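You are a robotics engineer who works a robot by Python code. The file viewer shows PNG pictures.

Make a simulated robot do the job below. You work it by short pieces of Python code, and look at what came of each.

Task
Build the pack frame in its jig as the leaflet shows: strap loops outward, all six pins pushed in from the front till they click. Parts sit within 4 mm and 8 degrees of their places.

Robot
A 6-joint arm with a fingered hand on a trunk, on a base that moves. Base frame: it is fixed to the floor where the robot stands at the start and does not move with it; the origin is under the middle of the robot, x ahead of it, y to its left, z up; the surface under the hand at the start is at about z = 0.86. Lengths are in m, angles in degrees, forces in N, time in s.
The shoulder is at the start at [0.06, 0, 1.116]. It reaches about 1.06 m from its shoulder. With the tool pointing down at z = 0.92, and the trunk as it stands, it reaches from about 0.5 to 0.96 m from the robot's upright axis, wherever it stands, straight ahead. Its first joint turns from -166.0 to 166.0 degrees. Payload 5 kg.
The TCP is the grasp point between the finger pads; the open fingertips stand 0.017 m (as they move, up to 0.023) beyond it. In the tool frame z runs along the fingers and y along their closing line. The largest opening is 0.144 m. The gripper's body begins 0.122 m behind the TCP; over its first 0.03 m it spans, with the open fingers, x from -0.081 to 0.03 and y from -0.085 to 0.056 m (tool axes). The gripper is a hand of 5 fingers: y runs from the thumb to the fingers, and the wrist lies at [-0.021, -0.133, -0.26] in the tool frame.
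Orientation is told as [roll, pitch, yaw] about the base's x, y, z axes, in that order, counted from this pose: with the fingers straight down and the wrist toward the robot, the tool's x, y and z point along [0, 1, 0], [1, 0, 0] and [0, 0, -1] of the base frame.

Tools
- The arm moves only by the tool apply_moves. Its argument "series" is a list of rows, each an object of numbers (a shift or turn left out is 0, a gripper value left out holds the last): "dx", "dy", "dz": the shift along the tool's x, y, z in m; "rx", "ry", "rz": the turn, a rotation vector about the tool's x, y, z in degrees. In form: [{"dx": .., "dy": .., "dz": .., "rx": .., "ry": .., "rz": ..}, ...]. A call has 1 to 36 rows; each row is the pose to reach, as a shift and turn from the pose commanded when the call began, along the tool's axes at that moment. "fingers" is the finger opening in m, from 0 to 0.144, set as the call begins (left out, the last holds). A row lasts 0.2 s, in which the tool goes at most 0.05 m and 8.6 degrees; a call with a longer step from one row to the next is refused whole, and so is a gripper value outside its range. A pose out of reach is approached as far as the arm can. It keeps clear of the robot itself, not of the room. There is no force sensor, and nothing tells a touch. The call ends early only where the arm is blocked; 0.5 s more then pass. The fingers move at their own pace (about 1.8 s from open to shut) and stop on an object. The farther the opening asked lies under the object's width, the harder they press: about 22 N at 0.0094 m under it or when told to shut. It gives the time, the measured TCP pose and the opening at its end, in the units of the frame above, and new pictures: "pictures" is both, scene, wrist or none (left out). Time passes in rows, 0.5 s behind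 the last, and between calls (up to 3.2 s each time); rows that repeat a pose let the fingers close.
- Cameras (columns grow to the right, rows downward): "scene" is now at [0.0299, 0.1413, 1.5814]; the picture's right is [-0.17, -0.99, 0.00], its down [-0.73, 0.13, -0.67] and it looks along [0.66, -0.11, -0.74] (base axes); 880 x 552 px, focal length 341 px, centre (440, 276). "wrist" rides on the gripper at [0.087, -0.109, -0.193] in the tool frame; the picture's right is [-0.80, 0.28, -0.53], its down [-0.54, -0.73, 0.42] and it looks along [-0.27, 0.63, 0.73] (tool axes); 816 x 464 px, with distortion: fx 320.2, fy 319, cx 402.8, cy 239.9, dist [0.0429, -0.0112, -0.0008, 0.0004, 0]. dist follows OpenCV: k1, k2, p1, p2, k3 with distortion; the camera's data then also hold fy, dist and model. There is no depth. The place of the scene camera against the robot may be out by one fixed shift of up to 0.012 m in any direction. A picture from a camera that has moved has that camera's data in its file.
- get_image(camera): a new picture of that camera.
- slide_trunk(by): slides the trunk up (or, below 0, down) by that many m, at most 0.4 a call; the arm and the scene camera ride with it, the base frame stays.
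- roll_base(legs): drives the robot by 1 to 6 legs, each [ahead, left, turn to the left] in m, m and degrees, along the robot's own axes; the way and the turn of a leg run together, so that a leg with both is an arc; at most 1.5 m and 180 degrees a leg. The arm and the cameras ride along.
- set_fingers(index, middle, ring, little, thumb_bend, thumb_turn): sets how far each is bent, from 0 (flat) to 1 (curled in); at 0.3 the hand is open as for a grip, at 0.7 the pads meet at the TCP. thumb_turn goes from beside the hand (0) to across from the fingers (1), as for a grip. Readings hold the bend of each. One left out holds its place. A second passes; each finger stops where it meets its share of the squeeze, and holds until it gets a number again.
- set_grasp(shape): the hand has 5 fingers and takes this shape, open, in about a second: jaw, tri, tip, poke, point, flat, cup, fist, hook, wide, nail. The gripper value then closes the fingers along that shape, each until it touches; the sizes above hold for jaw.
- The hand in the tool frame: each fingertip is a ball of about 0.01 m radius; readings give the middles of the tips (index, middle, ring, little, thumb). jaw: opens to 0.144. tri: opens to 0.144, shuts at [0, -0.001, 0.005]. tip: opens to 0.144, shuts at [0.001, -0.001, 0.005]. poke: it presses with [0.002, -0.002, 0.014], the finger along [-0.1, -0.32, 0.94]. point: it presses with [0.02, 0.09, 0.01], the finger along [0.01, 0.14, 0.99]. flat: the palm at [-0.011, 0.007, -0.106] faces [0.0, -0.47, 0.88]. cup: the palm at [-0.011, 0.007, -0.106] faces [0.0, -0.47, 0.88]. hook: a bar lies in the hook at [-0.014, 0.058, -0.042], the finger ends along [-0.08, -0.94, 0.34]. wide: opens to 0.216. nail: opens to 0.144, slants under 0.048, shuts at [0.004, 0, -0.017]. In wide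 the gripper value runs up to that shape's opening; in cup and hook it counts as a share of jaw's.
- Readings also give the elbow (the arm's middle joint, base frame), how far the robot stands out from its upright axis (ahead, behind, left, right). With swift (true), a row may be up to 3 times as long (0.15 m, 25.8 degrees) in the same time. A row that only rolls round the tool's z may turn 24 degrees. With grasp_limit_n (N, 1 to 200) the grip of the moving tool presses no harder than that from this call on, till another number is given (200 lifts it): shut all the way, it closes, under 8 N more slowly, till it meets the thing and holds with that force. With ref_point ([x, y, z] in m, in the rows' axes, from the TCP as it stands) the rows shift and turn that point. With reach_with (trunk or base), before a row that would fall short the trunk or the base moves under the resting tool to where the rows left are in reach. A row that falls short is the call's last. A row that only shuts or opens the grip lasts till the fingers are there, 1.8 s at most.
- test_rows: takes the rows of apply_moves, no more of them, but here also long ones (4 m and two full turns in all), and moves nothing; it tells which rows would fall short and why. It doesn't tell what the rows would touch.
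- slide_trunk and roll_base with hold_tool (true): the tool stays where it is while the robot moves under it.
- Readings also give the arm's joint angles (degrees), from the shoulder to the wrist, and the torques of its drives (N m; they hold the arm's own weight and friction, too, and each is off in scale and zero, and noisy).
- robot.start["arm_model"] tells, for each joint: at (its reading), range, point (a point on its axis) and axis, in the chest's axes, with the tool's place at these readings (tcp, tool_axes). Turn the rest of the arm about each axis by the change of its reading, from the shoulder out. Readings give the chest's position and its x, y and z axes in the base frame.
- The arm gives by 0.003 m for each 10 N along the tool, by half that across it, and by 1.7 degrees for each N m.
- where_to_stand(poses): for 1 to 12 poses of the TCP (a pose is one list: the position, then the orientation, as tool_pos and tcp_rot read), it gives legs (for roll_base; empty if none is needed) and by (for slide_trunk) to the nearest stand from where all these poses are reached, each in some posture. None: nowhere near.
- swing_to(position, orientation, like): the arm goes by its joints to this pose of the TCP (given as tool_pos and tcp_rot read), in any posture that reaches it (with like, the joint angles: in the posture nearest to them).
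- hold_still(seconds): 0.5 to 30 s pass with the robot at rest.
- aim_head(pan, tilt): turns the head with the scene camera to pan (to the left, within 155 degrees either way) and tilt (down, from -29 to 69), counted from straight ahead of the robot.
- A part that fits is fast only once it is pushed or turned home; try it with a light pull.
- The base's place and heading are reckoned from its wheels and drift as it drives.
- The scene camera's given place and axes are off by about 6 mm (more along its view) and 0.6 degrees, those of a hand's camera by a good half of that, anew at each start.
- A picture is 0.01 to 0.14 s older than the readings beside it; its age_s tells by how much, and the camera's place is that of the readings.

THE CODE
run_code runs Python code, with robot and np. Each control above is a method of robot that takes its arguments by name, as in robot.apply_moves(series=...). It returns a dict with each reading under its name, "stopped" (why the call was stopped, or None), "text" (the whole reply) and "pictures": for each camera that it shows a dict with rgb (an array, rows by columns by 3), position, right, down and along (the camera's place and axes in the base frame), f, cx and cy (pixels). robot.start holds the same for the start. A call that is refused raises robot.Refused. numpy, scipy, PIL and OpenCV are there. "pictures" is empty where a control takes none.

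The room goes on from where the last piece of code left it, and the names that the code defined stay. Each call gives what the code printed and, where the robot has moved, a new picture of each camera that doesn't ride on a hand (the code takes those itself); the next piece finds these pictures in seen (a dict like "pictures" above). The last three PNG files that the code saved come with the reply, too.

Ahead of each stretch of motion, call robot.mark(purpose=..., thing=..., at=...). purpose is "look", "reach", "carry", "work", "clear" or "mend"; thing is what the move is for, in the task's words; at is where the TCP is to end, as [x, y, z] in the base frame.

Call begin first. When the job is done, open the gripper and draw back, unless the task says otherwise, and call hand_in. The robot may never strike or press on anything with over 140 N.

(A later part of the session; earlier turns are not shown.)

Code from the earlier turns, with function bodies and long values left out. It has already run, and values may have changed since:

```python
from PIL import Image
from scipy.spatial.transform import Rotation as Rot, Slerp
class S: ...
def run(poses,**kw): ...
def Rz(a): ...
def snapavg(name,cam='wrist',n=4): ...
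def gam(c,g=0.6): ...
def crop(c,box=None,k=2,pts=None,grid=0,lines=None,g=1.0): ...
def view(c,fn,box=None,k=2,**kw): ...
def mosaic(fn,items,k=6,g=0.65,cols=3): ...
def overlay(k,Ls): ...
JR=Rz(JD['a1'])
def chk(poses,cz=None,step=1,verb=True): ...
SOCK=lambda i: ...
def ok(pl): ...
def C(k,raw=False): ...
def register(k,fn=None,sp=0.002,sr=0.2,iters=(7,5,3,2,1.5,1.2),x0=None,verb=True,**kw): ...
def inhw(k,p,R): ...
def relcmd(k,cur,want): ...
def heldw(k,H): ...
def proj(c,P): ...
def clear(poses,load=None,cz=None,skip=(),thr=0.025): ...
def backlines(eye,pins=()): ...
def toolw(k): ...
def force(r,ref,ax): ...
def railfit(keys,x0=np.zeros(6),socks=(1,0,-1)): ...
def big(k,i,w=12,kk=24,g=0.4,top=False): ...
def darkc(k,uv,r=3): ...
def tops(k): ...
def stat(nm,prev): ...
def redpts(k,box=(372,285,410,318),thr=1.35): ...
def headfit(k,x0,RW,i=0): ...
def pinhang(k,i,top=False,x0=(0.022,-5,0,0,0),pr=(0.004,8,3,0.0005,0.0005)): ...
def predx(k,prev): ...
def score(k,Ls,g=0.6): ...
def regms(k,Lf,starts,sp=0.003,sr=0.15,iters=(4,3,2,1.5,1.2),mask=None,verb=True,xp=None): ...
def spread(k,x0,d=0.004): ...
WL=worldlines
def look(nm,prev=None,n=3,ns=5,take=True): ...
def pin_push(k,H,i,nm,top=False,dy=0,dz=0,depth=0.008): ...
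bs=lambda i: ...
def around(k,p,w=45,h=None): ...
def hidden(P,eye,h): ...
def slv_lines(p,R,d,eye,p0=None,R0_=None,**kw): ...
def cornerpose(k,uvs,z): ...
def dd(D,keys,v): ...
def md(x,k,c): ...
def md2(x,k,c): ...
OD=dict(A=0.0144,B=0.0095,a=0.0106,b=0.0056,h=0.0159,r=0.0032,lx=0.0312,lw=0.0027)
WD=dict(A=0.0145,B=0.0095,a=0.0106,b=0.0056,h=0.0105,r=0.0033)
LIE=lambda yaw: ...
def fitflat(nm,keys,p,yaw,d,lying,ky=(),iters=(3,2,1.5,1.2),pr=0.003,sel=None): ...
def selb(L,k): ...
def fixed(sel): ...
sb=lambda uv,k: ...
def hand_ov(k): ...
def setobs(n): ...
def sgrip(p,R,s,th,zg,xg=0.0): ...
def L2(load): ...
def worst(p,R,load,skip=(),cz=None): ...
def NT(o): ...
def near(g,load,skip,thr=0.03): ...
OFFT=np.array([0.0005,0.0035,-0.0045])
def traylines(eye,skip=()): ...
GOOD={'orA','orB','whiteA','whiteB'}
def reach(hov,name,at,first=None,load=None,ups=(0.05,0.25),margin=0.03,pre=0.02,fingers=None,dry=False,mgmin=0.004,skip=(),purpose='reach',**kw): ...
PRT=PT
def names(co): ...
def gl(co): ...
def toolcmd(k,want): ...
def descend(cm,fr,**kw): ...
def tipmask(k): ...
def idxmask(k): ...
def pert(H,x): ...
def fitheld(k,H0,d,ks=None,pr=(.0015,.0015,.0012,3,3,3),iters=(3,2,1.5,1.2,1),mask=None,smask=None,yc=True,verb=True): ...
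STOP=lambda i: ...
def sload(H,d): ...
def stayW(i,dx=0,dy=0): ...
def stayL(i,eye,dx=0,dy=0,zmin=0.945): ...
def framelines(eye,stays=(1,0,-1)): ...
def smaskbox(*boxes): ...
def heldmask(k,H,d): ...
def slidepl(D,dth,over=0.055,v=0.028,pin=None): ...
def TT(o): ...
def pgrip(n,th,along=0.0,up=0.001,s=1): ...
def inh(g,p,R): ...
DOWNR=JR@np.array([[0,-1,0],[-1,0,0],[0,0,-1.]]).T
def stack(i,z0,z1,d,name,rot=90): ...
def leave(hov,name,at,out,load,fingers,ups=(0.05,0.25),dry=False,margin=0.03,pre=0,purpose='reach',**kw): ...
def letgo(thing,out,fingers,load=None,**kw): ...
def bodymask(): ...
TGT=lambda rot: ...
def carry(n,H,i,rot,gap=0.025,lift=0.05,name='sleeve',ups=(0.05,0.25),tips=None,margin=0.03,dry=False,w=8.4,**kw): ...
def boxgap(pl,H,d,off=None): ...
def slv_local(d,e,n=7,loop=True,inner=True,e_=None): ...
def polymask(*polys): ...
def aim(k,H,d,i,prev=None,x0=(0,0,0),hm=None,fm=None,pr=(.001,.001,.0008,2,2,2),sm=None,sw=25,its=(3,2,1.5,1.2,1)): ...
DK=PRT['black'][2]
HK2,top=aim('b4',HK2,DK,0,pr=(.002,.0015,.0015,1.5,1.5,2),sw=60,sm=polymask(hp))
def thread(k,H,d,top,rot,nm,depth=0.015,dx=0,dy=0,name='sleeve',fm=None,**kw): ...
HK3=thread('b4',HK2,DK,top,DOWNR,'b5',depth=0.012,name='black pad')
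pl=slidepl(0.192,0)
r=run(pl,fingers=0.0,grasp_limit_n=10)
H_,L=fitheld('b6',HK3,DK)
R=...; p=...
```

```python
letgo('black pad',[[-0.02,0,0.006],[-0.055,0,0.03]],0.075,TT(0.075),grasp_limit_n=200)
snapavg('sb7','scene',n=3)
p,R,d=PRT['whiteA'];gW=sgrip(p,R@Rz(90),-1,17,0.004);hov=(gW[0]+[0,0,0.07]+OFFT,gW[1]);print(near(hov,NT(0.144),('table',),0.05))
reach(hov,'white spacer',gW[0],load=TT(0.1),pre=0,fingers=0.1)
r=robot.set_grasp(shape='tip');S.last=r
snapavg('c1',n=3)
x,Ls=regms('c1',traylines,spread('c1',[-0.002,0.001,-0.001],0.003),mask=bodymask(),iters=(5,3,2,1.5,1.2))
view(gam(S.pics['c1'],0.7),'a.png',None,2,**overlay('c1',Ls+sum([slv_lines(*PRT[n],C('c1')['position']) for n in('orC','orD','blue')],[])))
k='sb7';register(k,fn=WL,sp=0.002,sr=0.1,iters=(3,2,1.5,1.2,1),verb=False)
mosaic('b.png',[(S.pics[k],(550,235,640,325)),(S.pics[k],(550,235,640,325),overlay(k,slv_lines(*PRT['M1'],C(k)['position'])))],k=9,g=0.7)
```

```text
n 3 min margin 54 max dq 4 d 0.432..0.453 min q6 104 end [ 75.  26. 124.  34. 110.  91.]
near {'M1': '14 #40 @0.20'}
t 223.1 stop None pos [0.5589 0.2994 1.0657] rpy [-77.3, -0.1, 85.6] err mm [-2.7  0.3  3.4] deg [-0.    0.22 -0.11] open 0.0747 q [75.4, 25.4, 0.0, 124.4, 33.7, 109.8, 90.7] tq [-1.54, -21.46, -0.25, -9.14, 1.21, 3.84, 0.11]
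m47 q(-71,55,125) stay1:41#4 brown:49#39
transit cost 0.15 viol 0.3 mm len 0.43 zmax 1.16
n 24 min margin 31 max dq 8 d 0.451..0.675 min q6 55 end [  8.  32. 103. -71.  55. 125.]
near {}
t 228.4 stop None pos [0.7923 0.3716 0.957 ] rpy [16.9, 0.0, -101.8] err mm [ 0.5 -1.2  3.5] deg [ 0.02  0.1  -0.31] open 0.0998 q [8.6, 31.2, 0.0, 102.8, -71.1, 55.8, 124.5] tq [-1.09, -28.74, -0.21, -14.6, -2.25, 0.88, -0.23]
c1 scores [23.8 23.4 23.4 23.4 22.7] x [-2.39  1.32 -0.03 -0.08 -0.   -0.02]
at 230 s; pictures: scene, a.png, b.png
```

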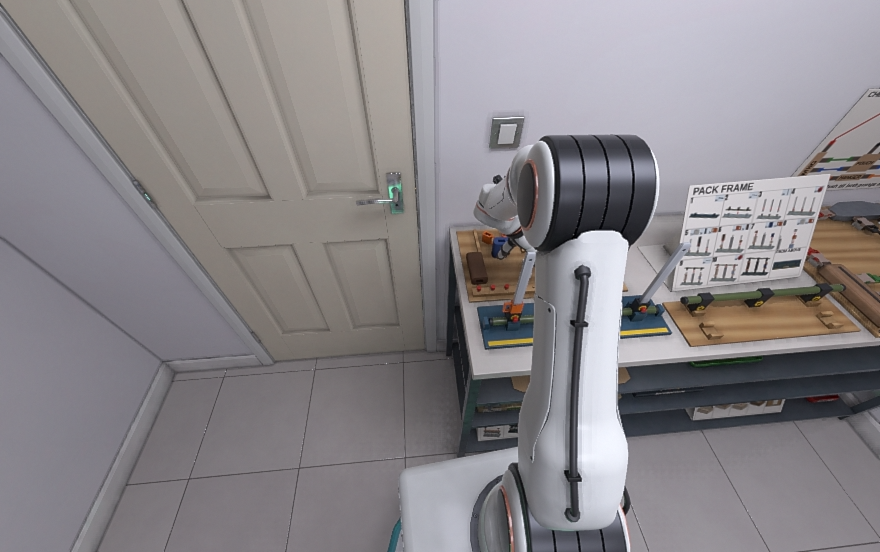

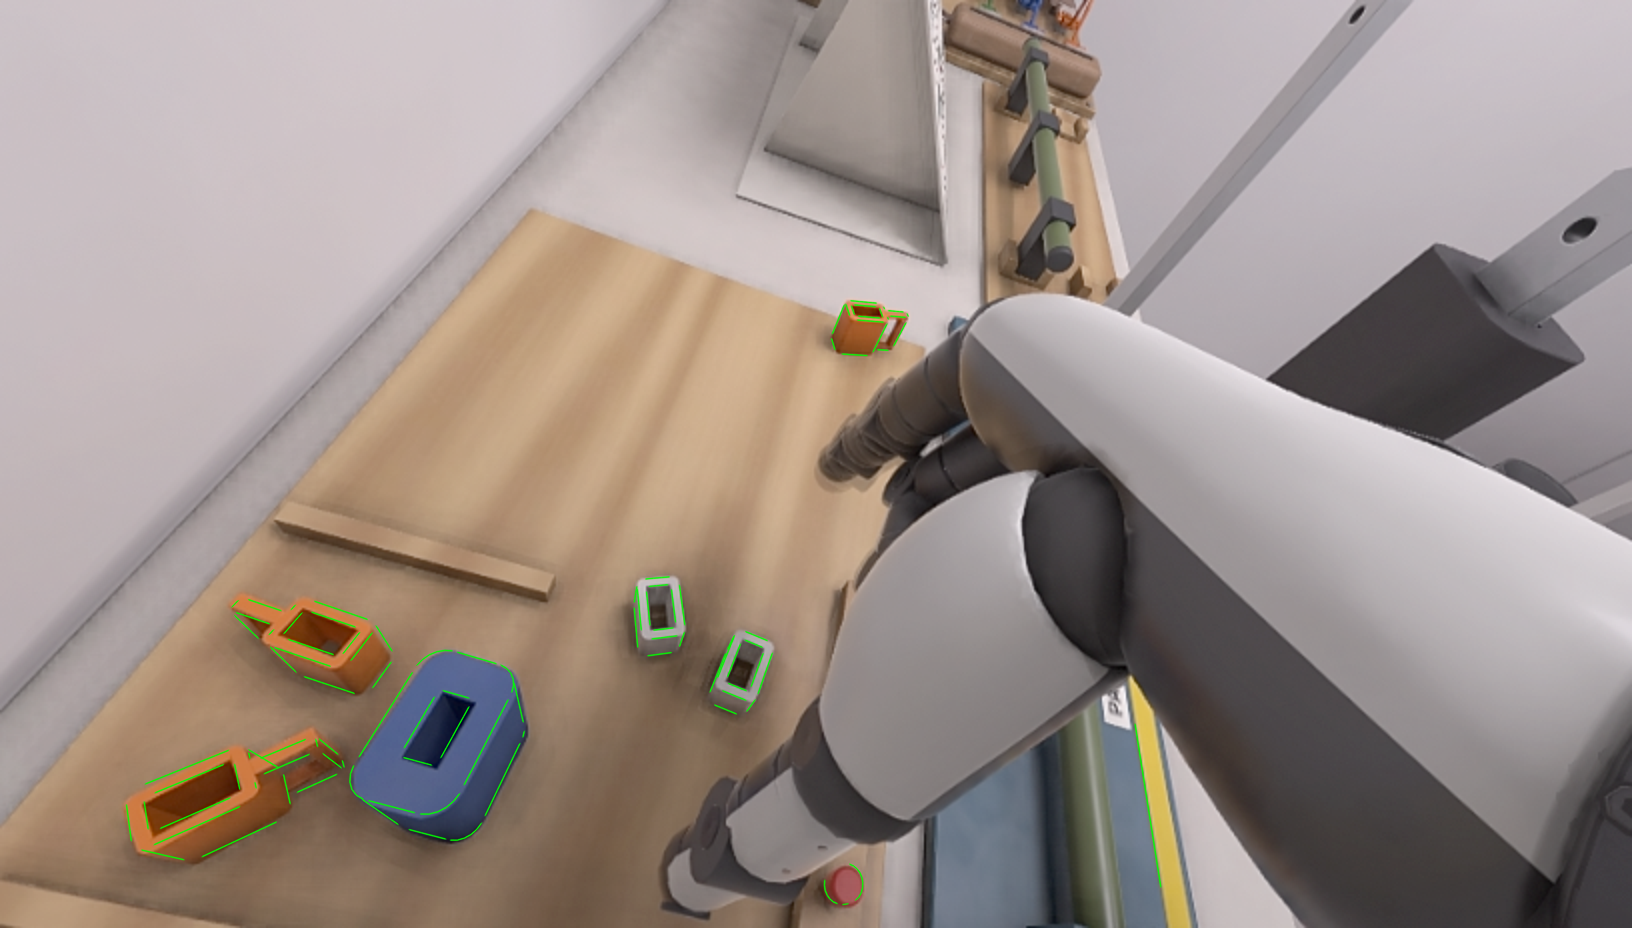

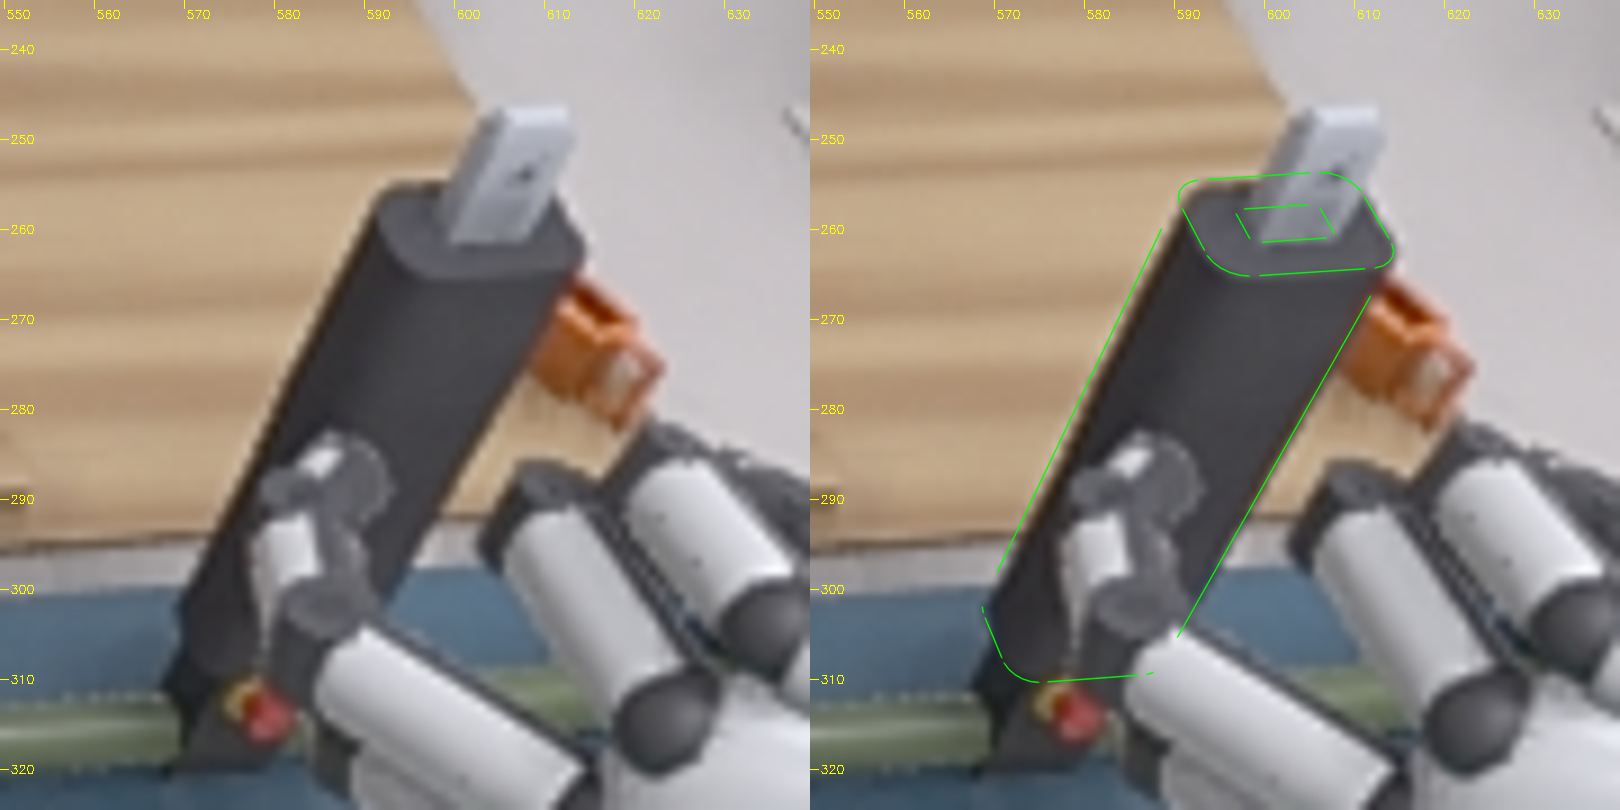

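```python
yawof=lambda R:np.degrees(np.arctan2(R[1,0],R[0,0]))
for n in('orC','orD'): fitflat(n,['c1'],PRT[n][0],yawof(PRT[n][1]),OD,False,iters=(4,3,2,1.5,1.2));setobs(n);GOOD.add(n)
fitflat('blue',['c1','st0'],PRT['blue'][0],yawof(PRT['blue'][1]),PRT['blue'][2],False,ky=('A','B','h','r'),pr=0.001);setobs('blue');GOOD.add('blue')
cm=toolcmd('c1',gW);print(cm[0]-S.p)
r=descend(cm,[0.08,0.22,0.38,0.55,0.70,0.83,0.94,1.0],fingers=0.043,grasp_limit_n=10)
def prepinch(nm,prev,n,r):
    snapavg(nm,n=2);x0=predx(nm,prev)[:3]
    x,Ls=regms(nm,traylines,spread(nm,x0,0.003),xp=x0,sp=0.002,mask=tipmask(nm))
    Hh=inhw(nm,*PRT[n][:2]);ft=np.array(r['fingertips']);mid=ft[[0,4]].mean(0);print('pinch point in part',np.round(Hh[1].T@(mid-Hh[0])*1e3,1),'world offset',np.round(toolw(nm)[1]@(mid-Hh[0])*1e3,1))
    view(gam(S.pics[nm],0.7),'a.png',(280,210,480,400),4.5,**overlay(nm,Ls));return Hh
Hh=prepinch('c2','c1','whiteA',r)
```

```text
n 84 / 90 inl 0.94 med 0.16  x [  0.9526   0.3916 -12.424 ]  sd [0.0001 0.0001 0.49  ]
n 96 / 104 inl 0.89 med 0.15  x [   0.9589    0.447  -135.2697]  sd [0.0001 0.0001 0.4819]
n 230 / 236 inl 0.87 med 0.21  x [ 0.8934  0.4235 81.23    0.0237  0.0159  0.03    0.0083]  sd [0.0002 0.0002 0.6566 0.0002 0.0002 0.0004 0.0006]
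[ 0.0009 -0.0039 -0.0691]
t 234.5 stop None pos [0.7915 0.367  0.8879] rpy [16.9, -0.1, -101.7] err mm [-1.3 -2.   3.5] deg [-0.23  0.21 -0.3 ] open 0.0443 q [9.1, 38.7, 0.0, 102.4, -75.8, 51.1, 134.0] tq [-1.54, -31.01, -0.3, -13.69, -1.98, 1.04, -0.24]
c2 scores [21.9 21.9 21.8 11.4 10.9] x [-2.57  1.15 -0.5  -0.11  0.17 -0.  ]
pinch point in part [-1.4  2.3  5.3] world offset [-2.5 -0.9  5.3]
at 235 s; pictures: scene, a.png
```

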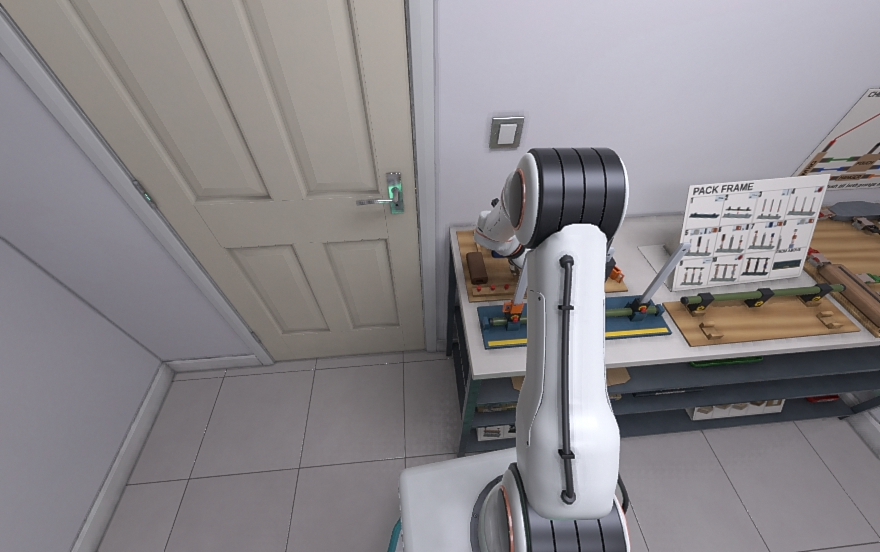

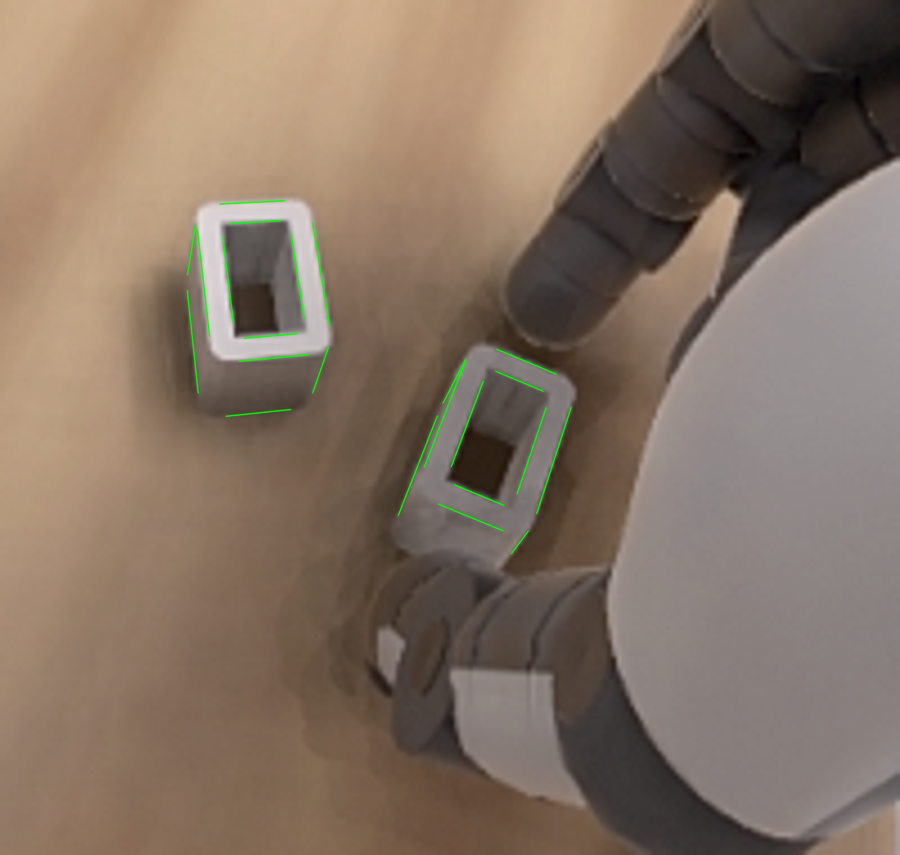

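```python
def pinch(dp,nm,prev,n,lim=7,rows_=3,pr=(.002,.001,.0007,3,3,4)):
    p1_=S.p+np.array(dp);r=run([(p1_,S.R)]*rows_,fingers=0.0,grasp_limit_n=lim);snapavg(nm,n=3);ft=np.array(r['fingertips']);print(ft[[0,4]])
    x0=predx(nm,prev)[:3];x,Ls=regms(nm,lambda e:traylines(e,skip=(n,)),spread(nm,x0,0.002),xp=x0,sp=0.0015,mask=idxmask(nm))
    H0=inhw(nm,*PRT[n][:2]);H0=(H0[0]*[1,0,1]+[0,(ft[0,1]+ft[4,1])/2+0.0005,0],H0[1])
    H,L=fitheld(nm,H0,PRT[n][2],iters=(4,3,2,1.5,1.2,1),pr=pr);print(H[0],'tilt',heldw(nm,H)[1][:,2],'pinch in part',np.round(H[1].T@(ft[[0,4]].mean(0)-H[0])*1e3,1))
    view(gam(S.pics[nm],0.7),'a.png',(330,265,440,355),10,**overlay(nm,L[nm]));return H
HW=pinch([0.0024,0.0005,-0.0012],'c3','c2','whiteA')
```

```text
t 235.6 stop None pos [0.7952 0.365  0.8864] rpy [16.9, -0.1, -101.7] err mm [ 0.  -4.5  3.2] deg [-0.23  0.21 -0.3 ] open 0.0249 q [9.1, 39.3, 0.0, 101.7, -75.7, 51.2, 133.8] tq [-1.54, -31.31, -0.71, -13.0, -1.8, 1.18, -0.27]
[[ 0.0006  0.0219  0.0061]
 [ 0.     -0.0262  0.0033]]
c3 scores [21.7 21.7 21.6 21.6 21.6] x [-2.6   1.13  0.37 -0.09  0.04 -0.08]
n 46 / 53 inl 0.98 med 0.11  x [ 0.0004  0.0008 -0.0002  0.6947 -0.1133 -0.5188]  sd [0.0003 0.0005 0.0006 1.5808 0.9249 1.2362]
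[-0.002  -0.0008  0.008 ] tilt [ 0.0003 -0.0092  0.9999] pinch in part [ 1.3 -1.2  3.8]
at 236 s; pictures: scene, a.png
```

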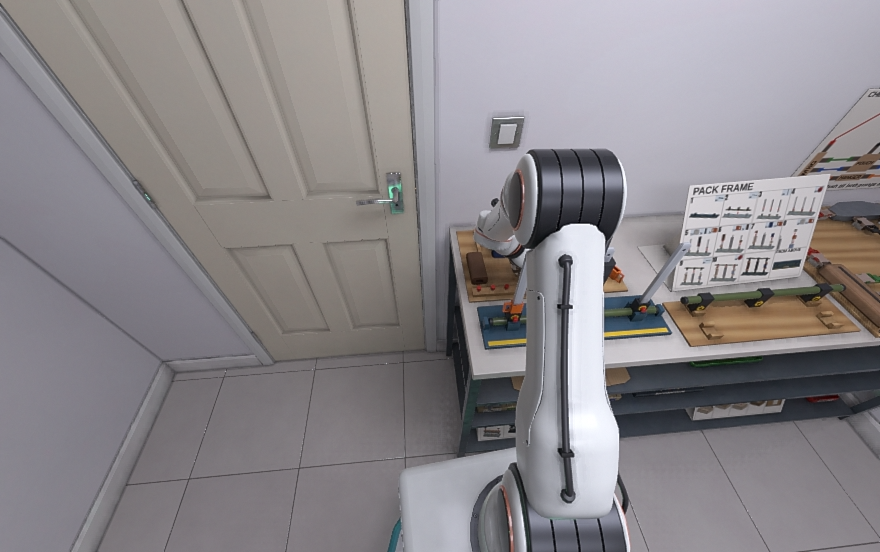

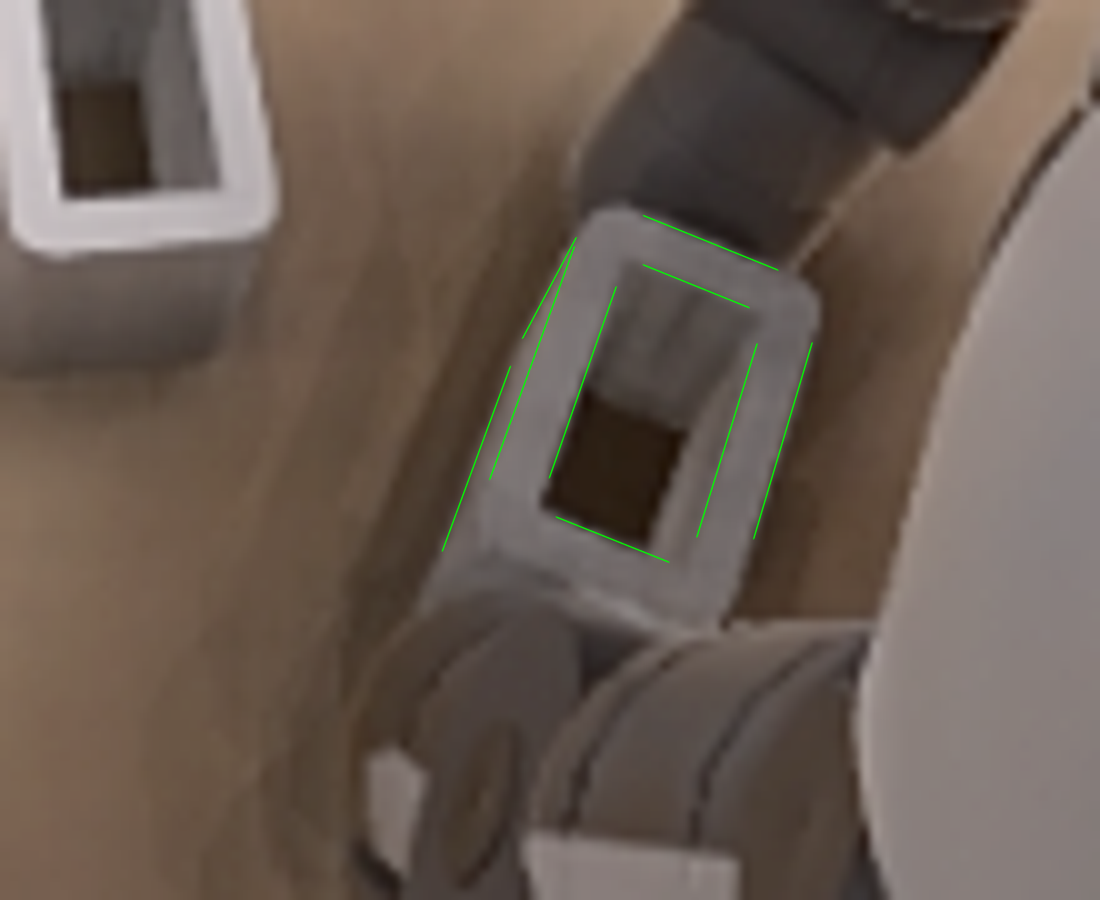

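```python
r=carry('whiteA',HW,-1,90,name='white spacer',tips=NT(0.029),gap=0.022,fingers=0.0,grasp_limit_n=8)
snapavg('c4',n=3);snapavg('sc4','scene',n=4)
HW2,top=aim('c4',HW,WD,-1,sw=30)
view(gam(S.pics['c4'],0.7),'b.png',None,2,**overlay('c4',framelines(C('c4')['position'])))
```

```text
transit cost 0.13 viol 0.2 mm len 0.42 zmax 1.19
n 15 min margin 38 max dq 10 d 0.527..0.570 min q6 44 end [ 44.   5. 105. -44.  44.  66.]
near {'stay-1': '14 #36 @1.00', 'whiteB': '17 #36 @0.00'}
t 239.3 stop None pos [0.6057 0.1266 1.1835] rpy [16.9, -0.7, -95.4] err mm [-2.9 -2.5  6.1] deg [-0.02  0.1  -0.08] open 0.0243 q [44.9, 4.6, 0.0, 105.1, -43.5, 44.2, 64.7] tq [-1.96, -23.11, -0.03, -18.37, -1.73, -1.3, -0.28]
[[0.0004, 0.0217, 0.0059], [-0.0122, -0.0027, -0.0829], [-0.0359, -0.0059, -0.0937], [-0.0513, -0.0086, -0.1002], [0.0009, -0.0249, 0.0033]]
c4 scores [20.  19.6 19.5 19.1 18.3] x [-1.27  1.62 -1.05  0.05  0.04 -0.01]
n 50 / 53 inl 0.98 med 0.11  x [ 0.0001 -0.     -0.     -0.5264  0.859   0.1958]  sd [0.0003 0.0005 0.0007 1.3676 0.8889 1.0782]
n 96 / 120 inl 0.79 med 0.21  x [ 0.0001 -0.0006]  sd [0.0002 0.0006]
bottom vs tip (back,left,up) mm [-3.   2.1 24.3] axis [-0.014  0.006  1.   ] yaw 89.7
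at 239 s; pictures: scene, a.png, b.png
```

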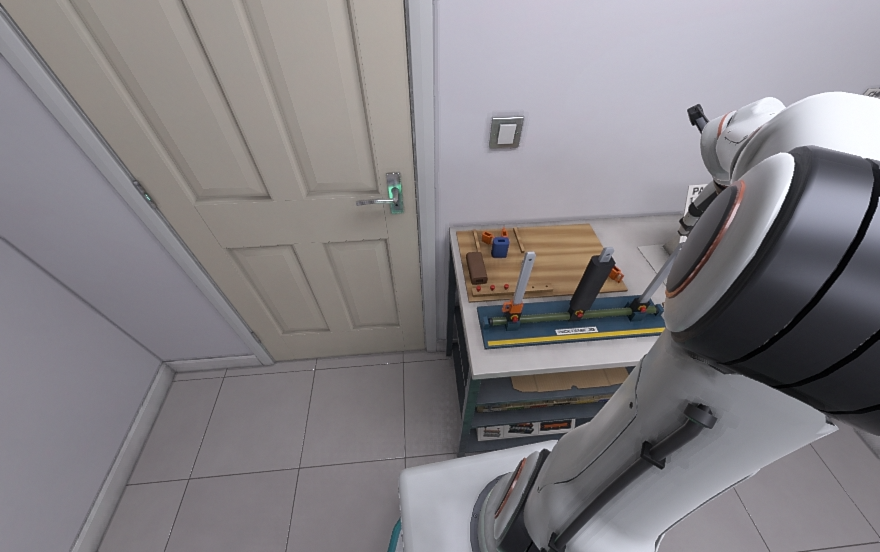

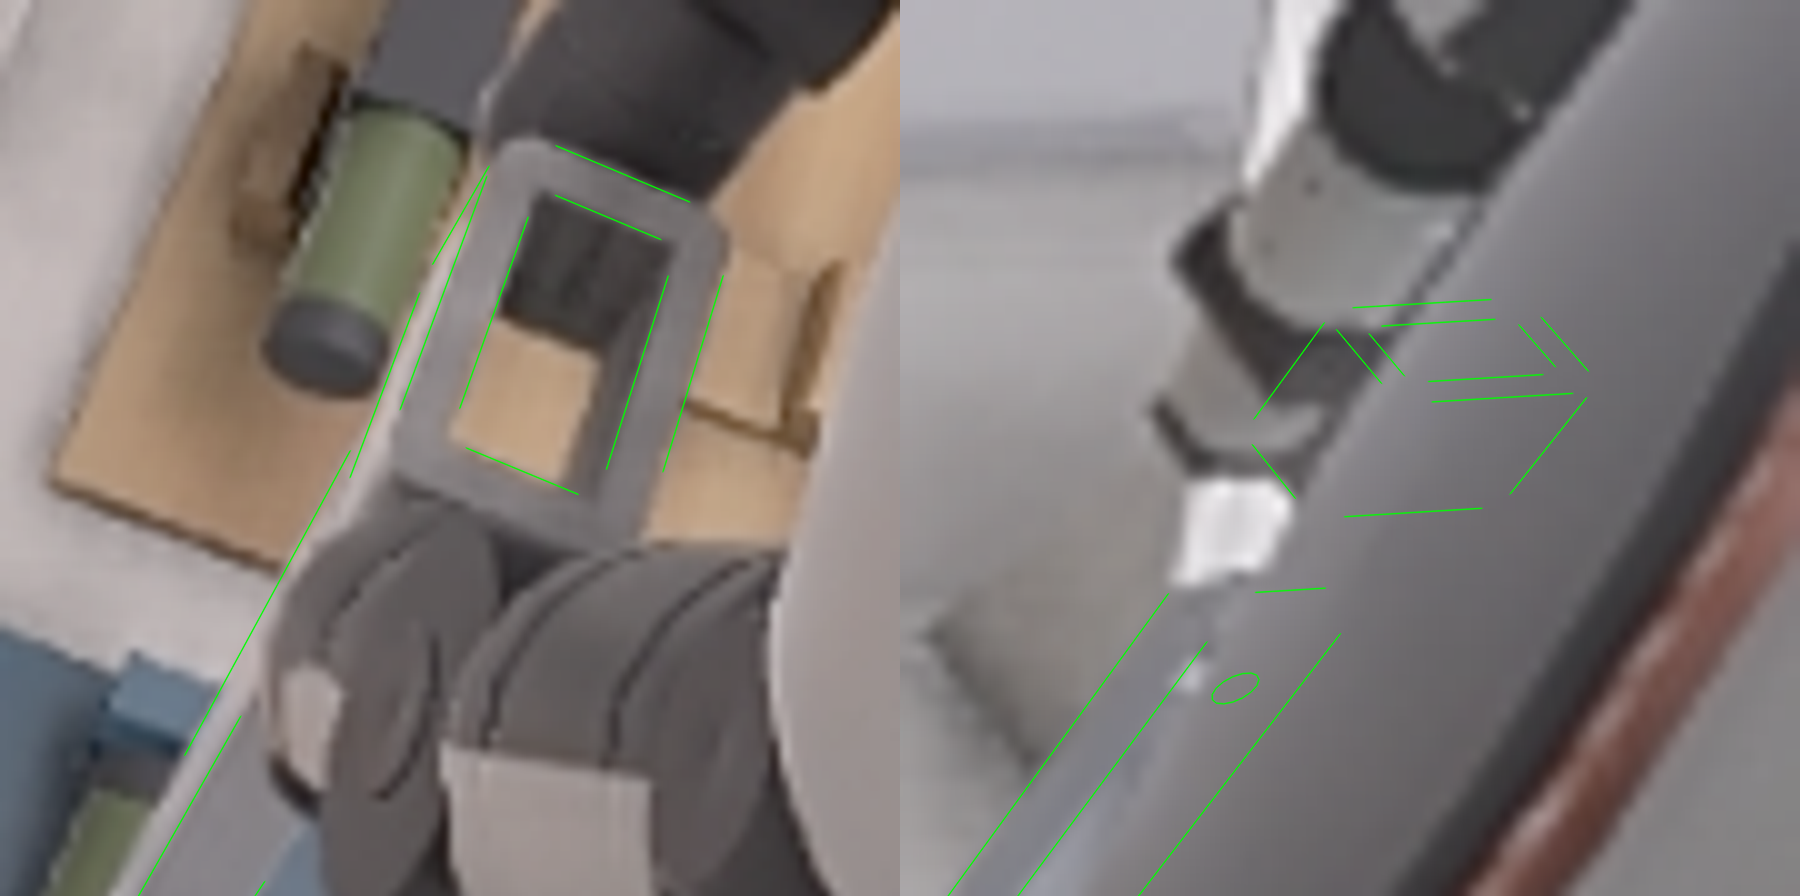

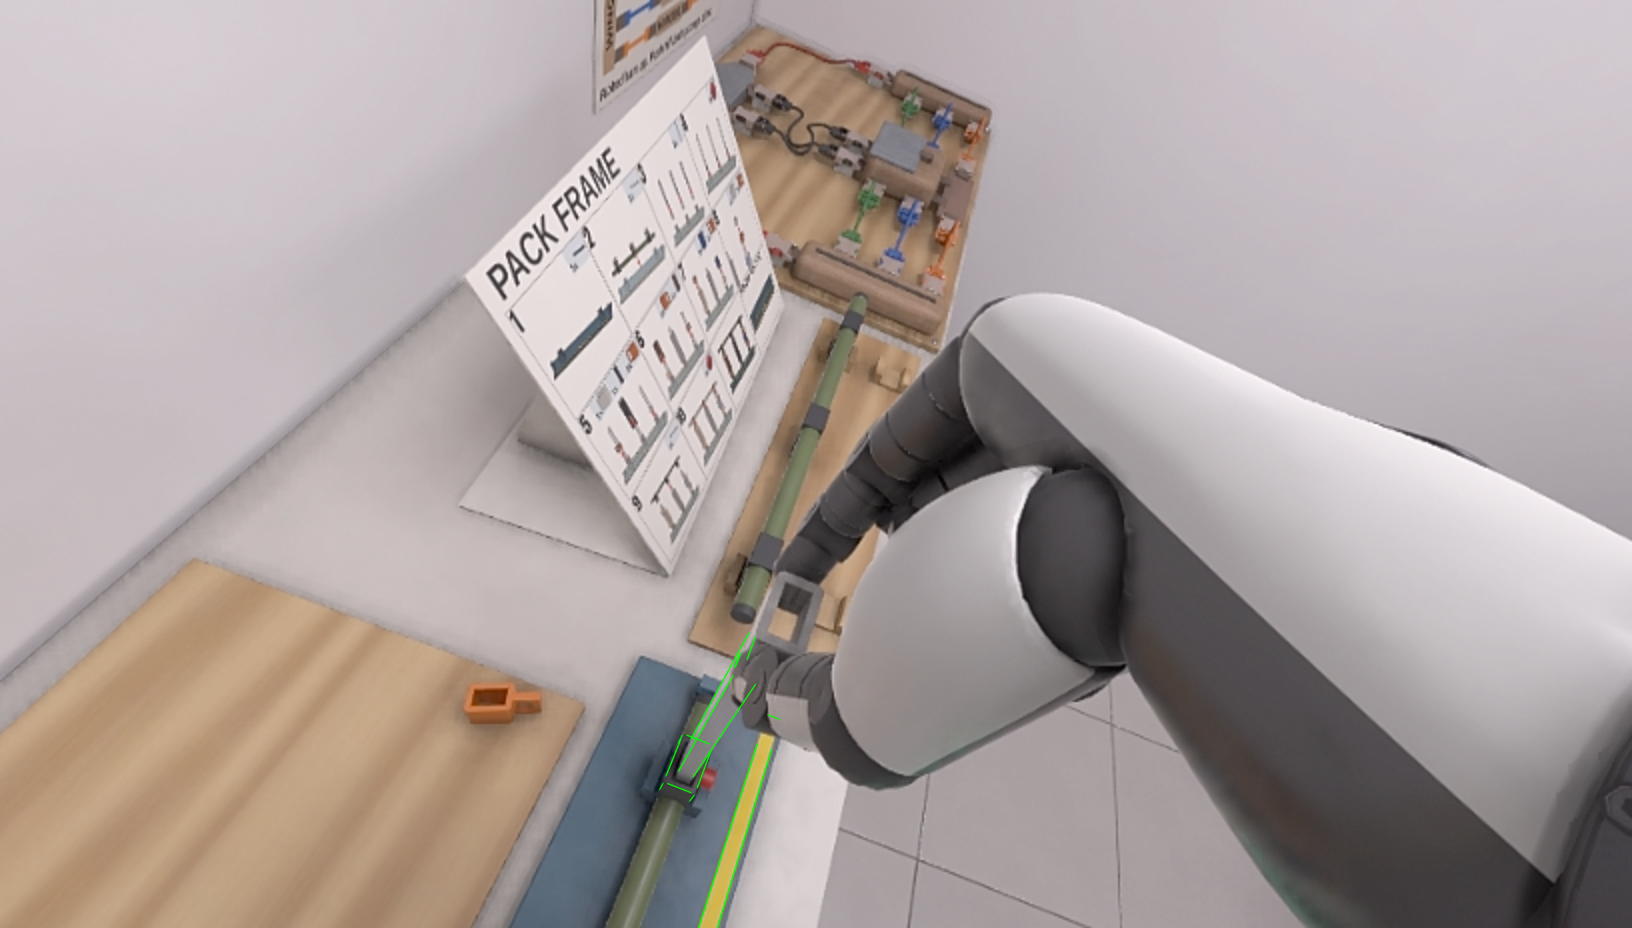

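```python
k='c4';M=heldmask(k,HW2,WD)
x,Ls=regms(k,lambda e:framelines(e)+slv_lines(*PRT['orB'],e)+backlines(e)[:9],spread(k,[-0.001,0.001,-0.001],0.002),mask=M)
p,R=heldw(k,HW2);top=STOP(-1)+JR@[0,-0.0004,0];print(np.round(JR.T@(p-R[:,2]*WD['h']-top)*1e3,1))
view(gam(S.pics[k],0.7),'b.png',(220,290,420,464),6,**overlay(k,Ls))
HW3=thread('c4',HW2,WD,top,90,'c5',depth=0.013,name='white spacer')
```

```text
c4 scores [20.5 20.5 20.5 20.5 20.5] x [-1.66  0.4  -2.5   0.02  0.04 -0.04]
[-3.3  0.6 22.9]
t 241.1 stop None pos [0.6108 0.1268 1.1454] rpy [16.3, -0.6, -95.5] err mm [-1.3 -1.4  3.9] deg [-0.28 -0.1  -0.55] open 0.0243 q [44.4, 7.1, 0.0, 107.2, -46.4, 40.5, 70.6] tq [-1.41, -24.08, 0.02, -18.3, -1.68, -1.3, -0.18]
n 52 / 53 inl 0.96 med 0.12  x [-0.      0.0001  0.      0.0493 -0.1881 -0.0898]  sd [0.0004 0.0007 0.001  1.5942 0.9104 1.1314]
slip mm [-0.   0.1  0. ] deg [ 0.  -0.2 -0.1] [[0.0004, 0.0217, 0.0059], [0.0009, -0.0249, 0.0033]] Fz 0.5
at 241 s; pictures: scene, b.png, a.png
```

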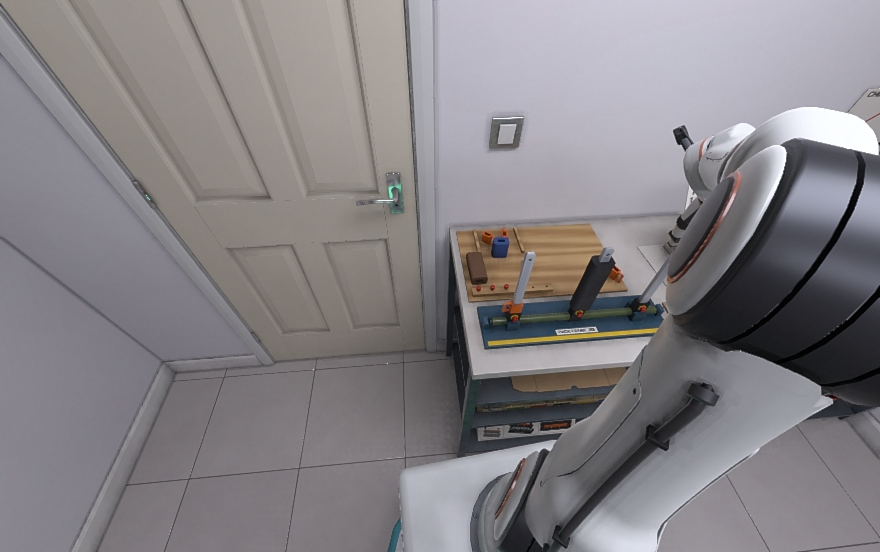

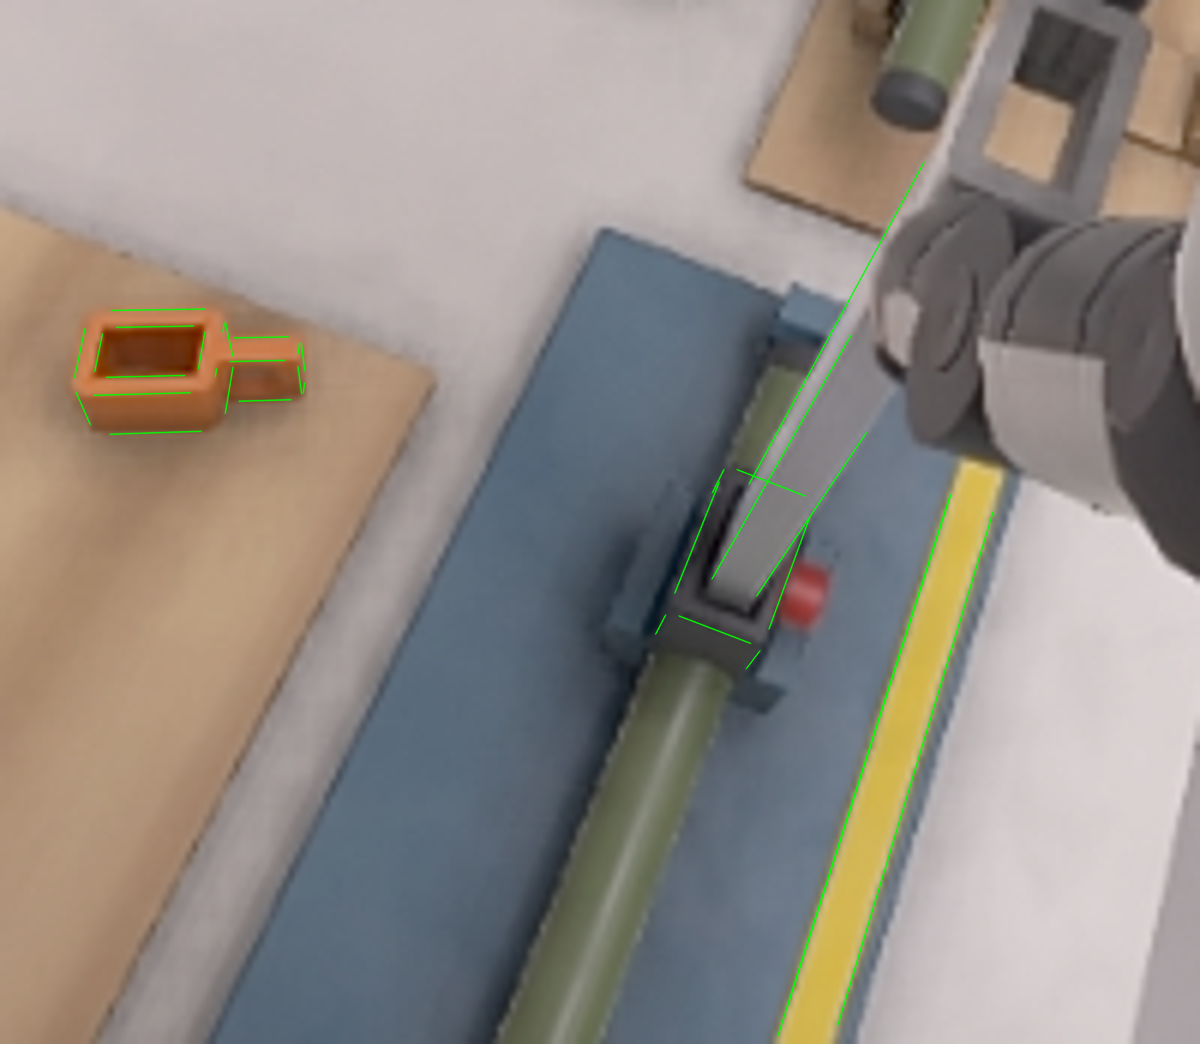

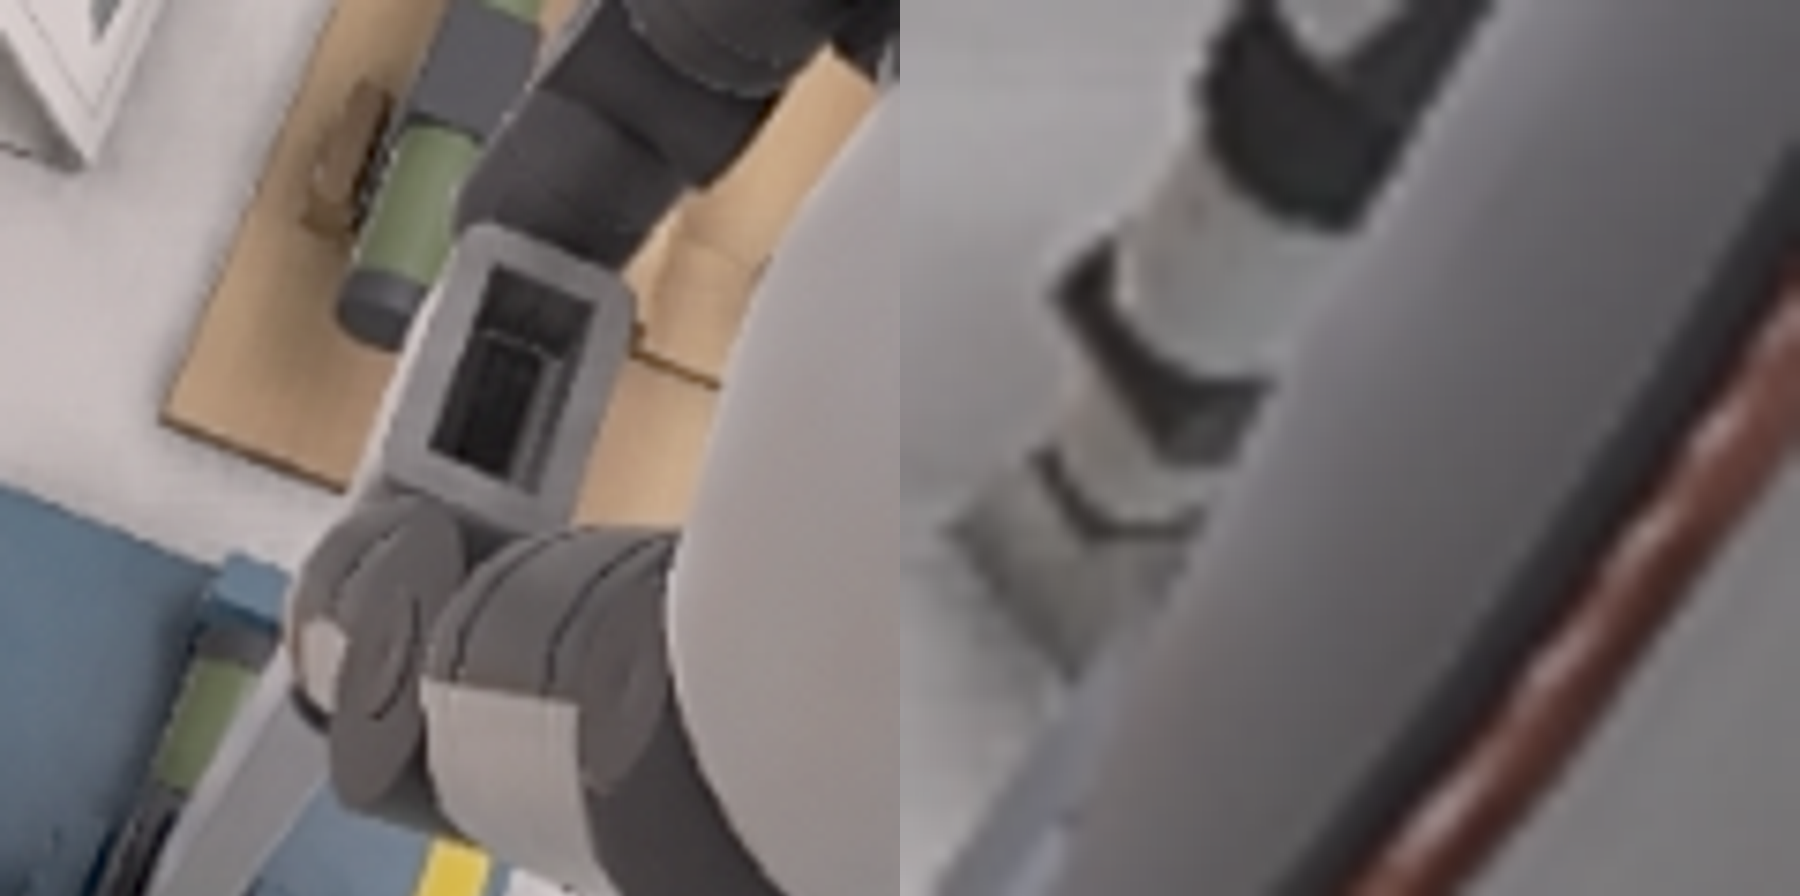

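```python
pl=slidepl(0.190,6.5,v=0.024);Q=chk(pl);mg=clear(pl,None,thr=0.03);print(np.round(Q[:,4:]).T)
if mg>0.007 and ok(pl):
    robot.mark(purpose='carry',thing='white spacer',at=pl[-1][0].tolist())
    r=run(pl,fingers=0.0,grasp_limit_n=5);print(r['fingertips'][::4])
    snapavg('c6',n=2);snapavg('sc6','scene',n=3)
    a=crop(gam(S.pics['c6'],0.7),(285,235,465,415),5);b=crop(gam(S.pics['sc6'],0.8),(590,245,690,345),9)
    Image.fromarray(np.hstack([np.array(a)[:896],np.array(b)[:896]])).save('a.png')
```

```text
n 13 min margin 21 max dq 12 d 0.453..0.515 min q6 17 end [  46.   23.  120. -108.   17.  151.]
near {'stay-1': '5 #2 @0.60', 'stay0': '23 #0 @1.00'}
[[ -46.  -47.  -48.  -50.  -54.  -61.  -70.  -81.  -93. -101. -105. -107. -108.]
 [  39.   36.   32.   27.   23.   21.   19.   17.   17.   17.   17.   17.   17.]
 [  72.   74.   78.   85.   92.  101.  111.  123.  135.  144.  148.  150.  151.]]
at 241 s; pictures: none, as the robot has not moved
```

```python
pl=slidepl(0.190,7.5,v=0.024);Q=chk(pl);mg=clear(pl,None,thr=0.03)
assert mg>0.006 and ok(pl)
robot.mark(purpose='carry',thing='white spacer',at=pl[-1][0].tolist())
r=run(pl,fingers=0.0,grasp_limit_n=5);print(r['fingertips'][::4])
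snapavg('c6',n=2);snapavg('sc6','scene',n=3)
a=crop(gam(S.pics['c6'],0.7),(285,235,465,415),5);b=crop(gam(S.pics['sc6'],0.8),(590,245,690,345),9)
Image.fromarray(np.hstack([np.array(a)[:896],np.array(b)[:896]])).save('a.png')
```

```text
n 13 min margin 16 max dq 13 d 0.450..0.515 min q6 16 end [  47.   23.  120. -113.   17.  156.]
near {'stay-1': '7 #2 @0.60', 'stay0': '23 #0 @1.00'}
t 244.7 stop None pos [0.6122 0.126  0.9541] rpy [23.7, -0.5, -95.1] err mm [ 0.6 -2.2  2.9] deg [-0.18 -0.01 -0.15] open 0.025 q [47.1, 22.4, 0.0, 120.6, -112.6, 16.9, 155.5] tq [-2.41, -26.8, 0.74, -15.13, -1.03, 1.47, -0.23]
[[-0.0001, 0.0223, 0.0065], [0.001, -0.0236, 0.0036]]
at 245 s; pictures: scene, a.png
```

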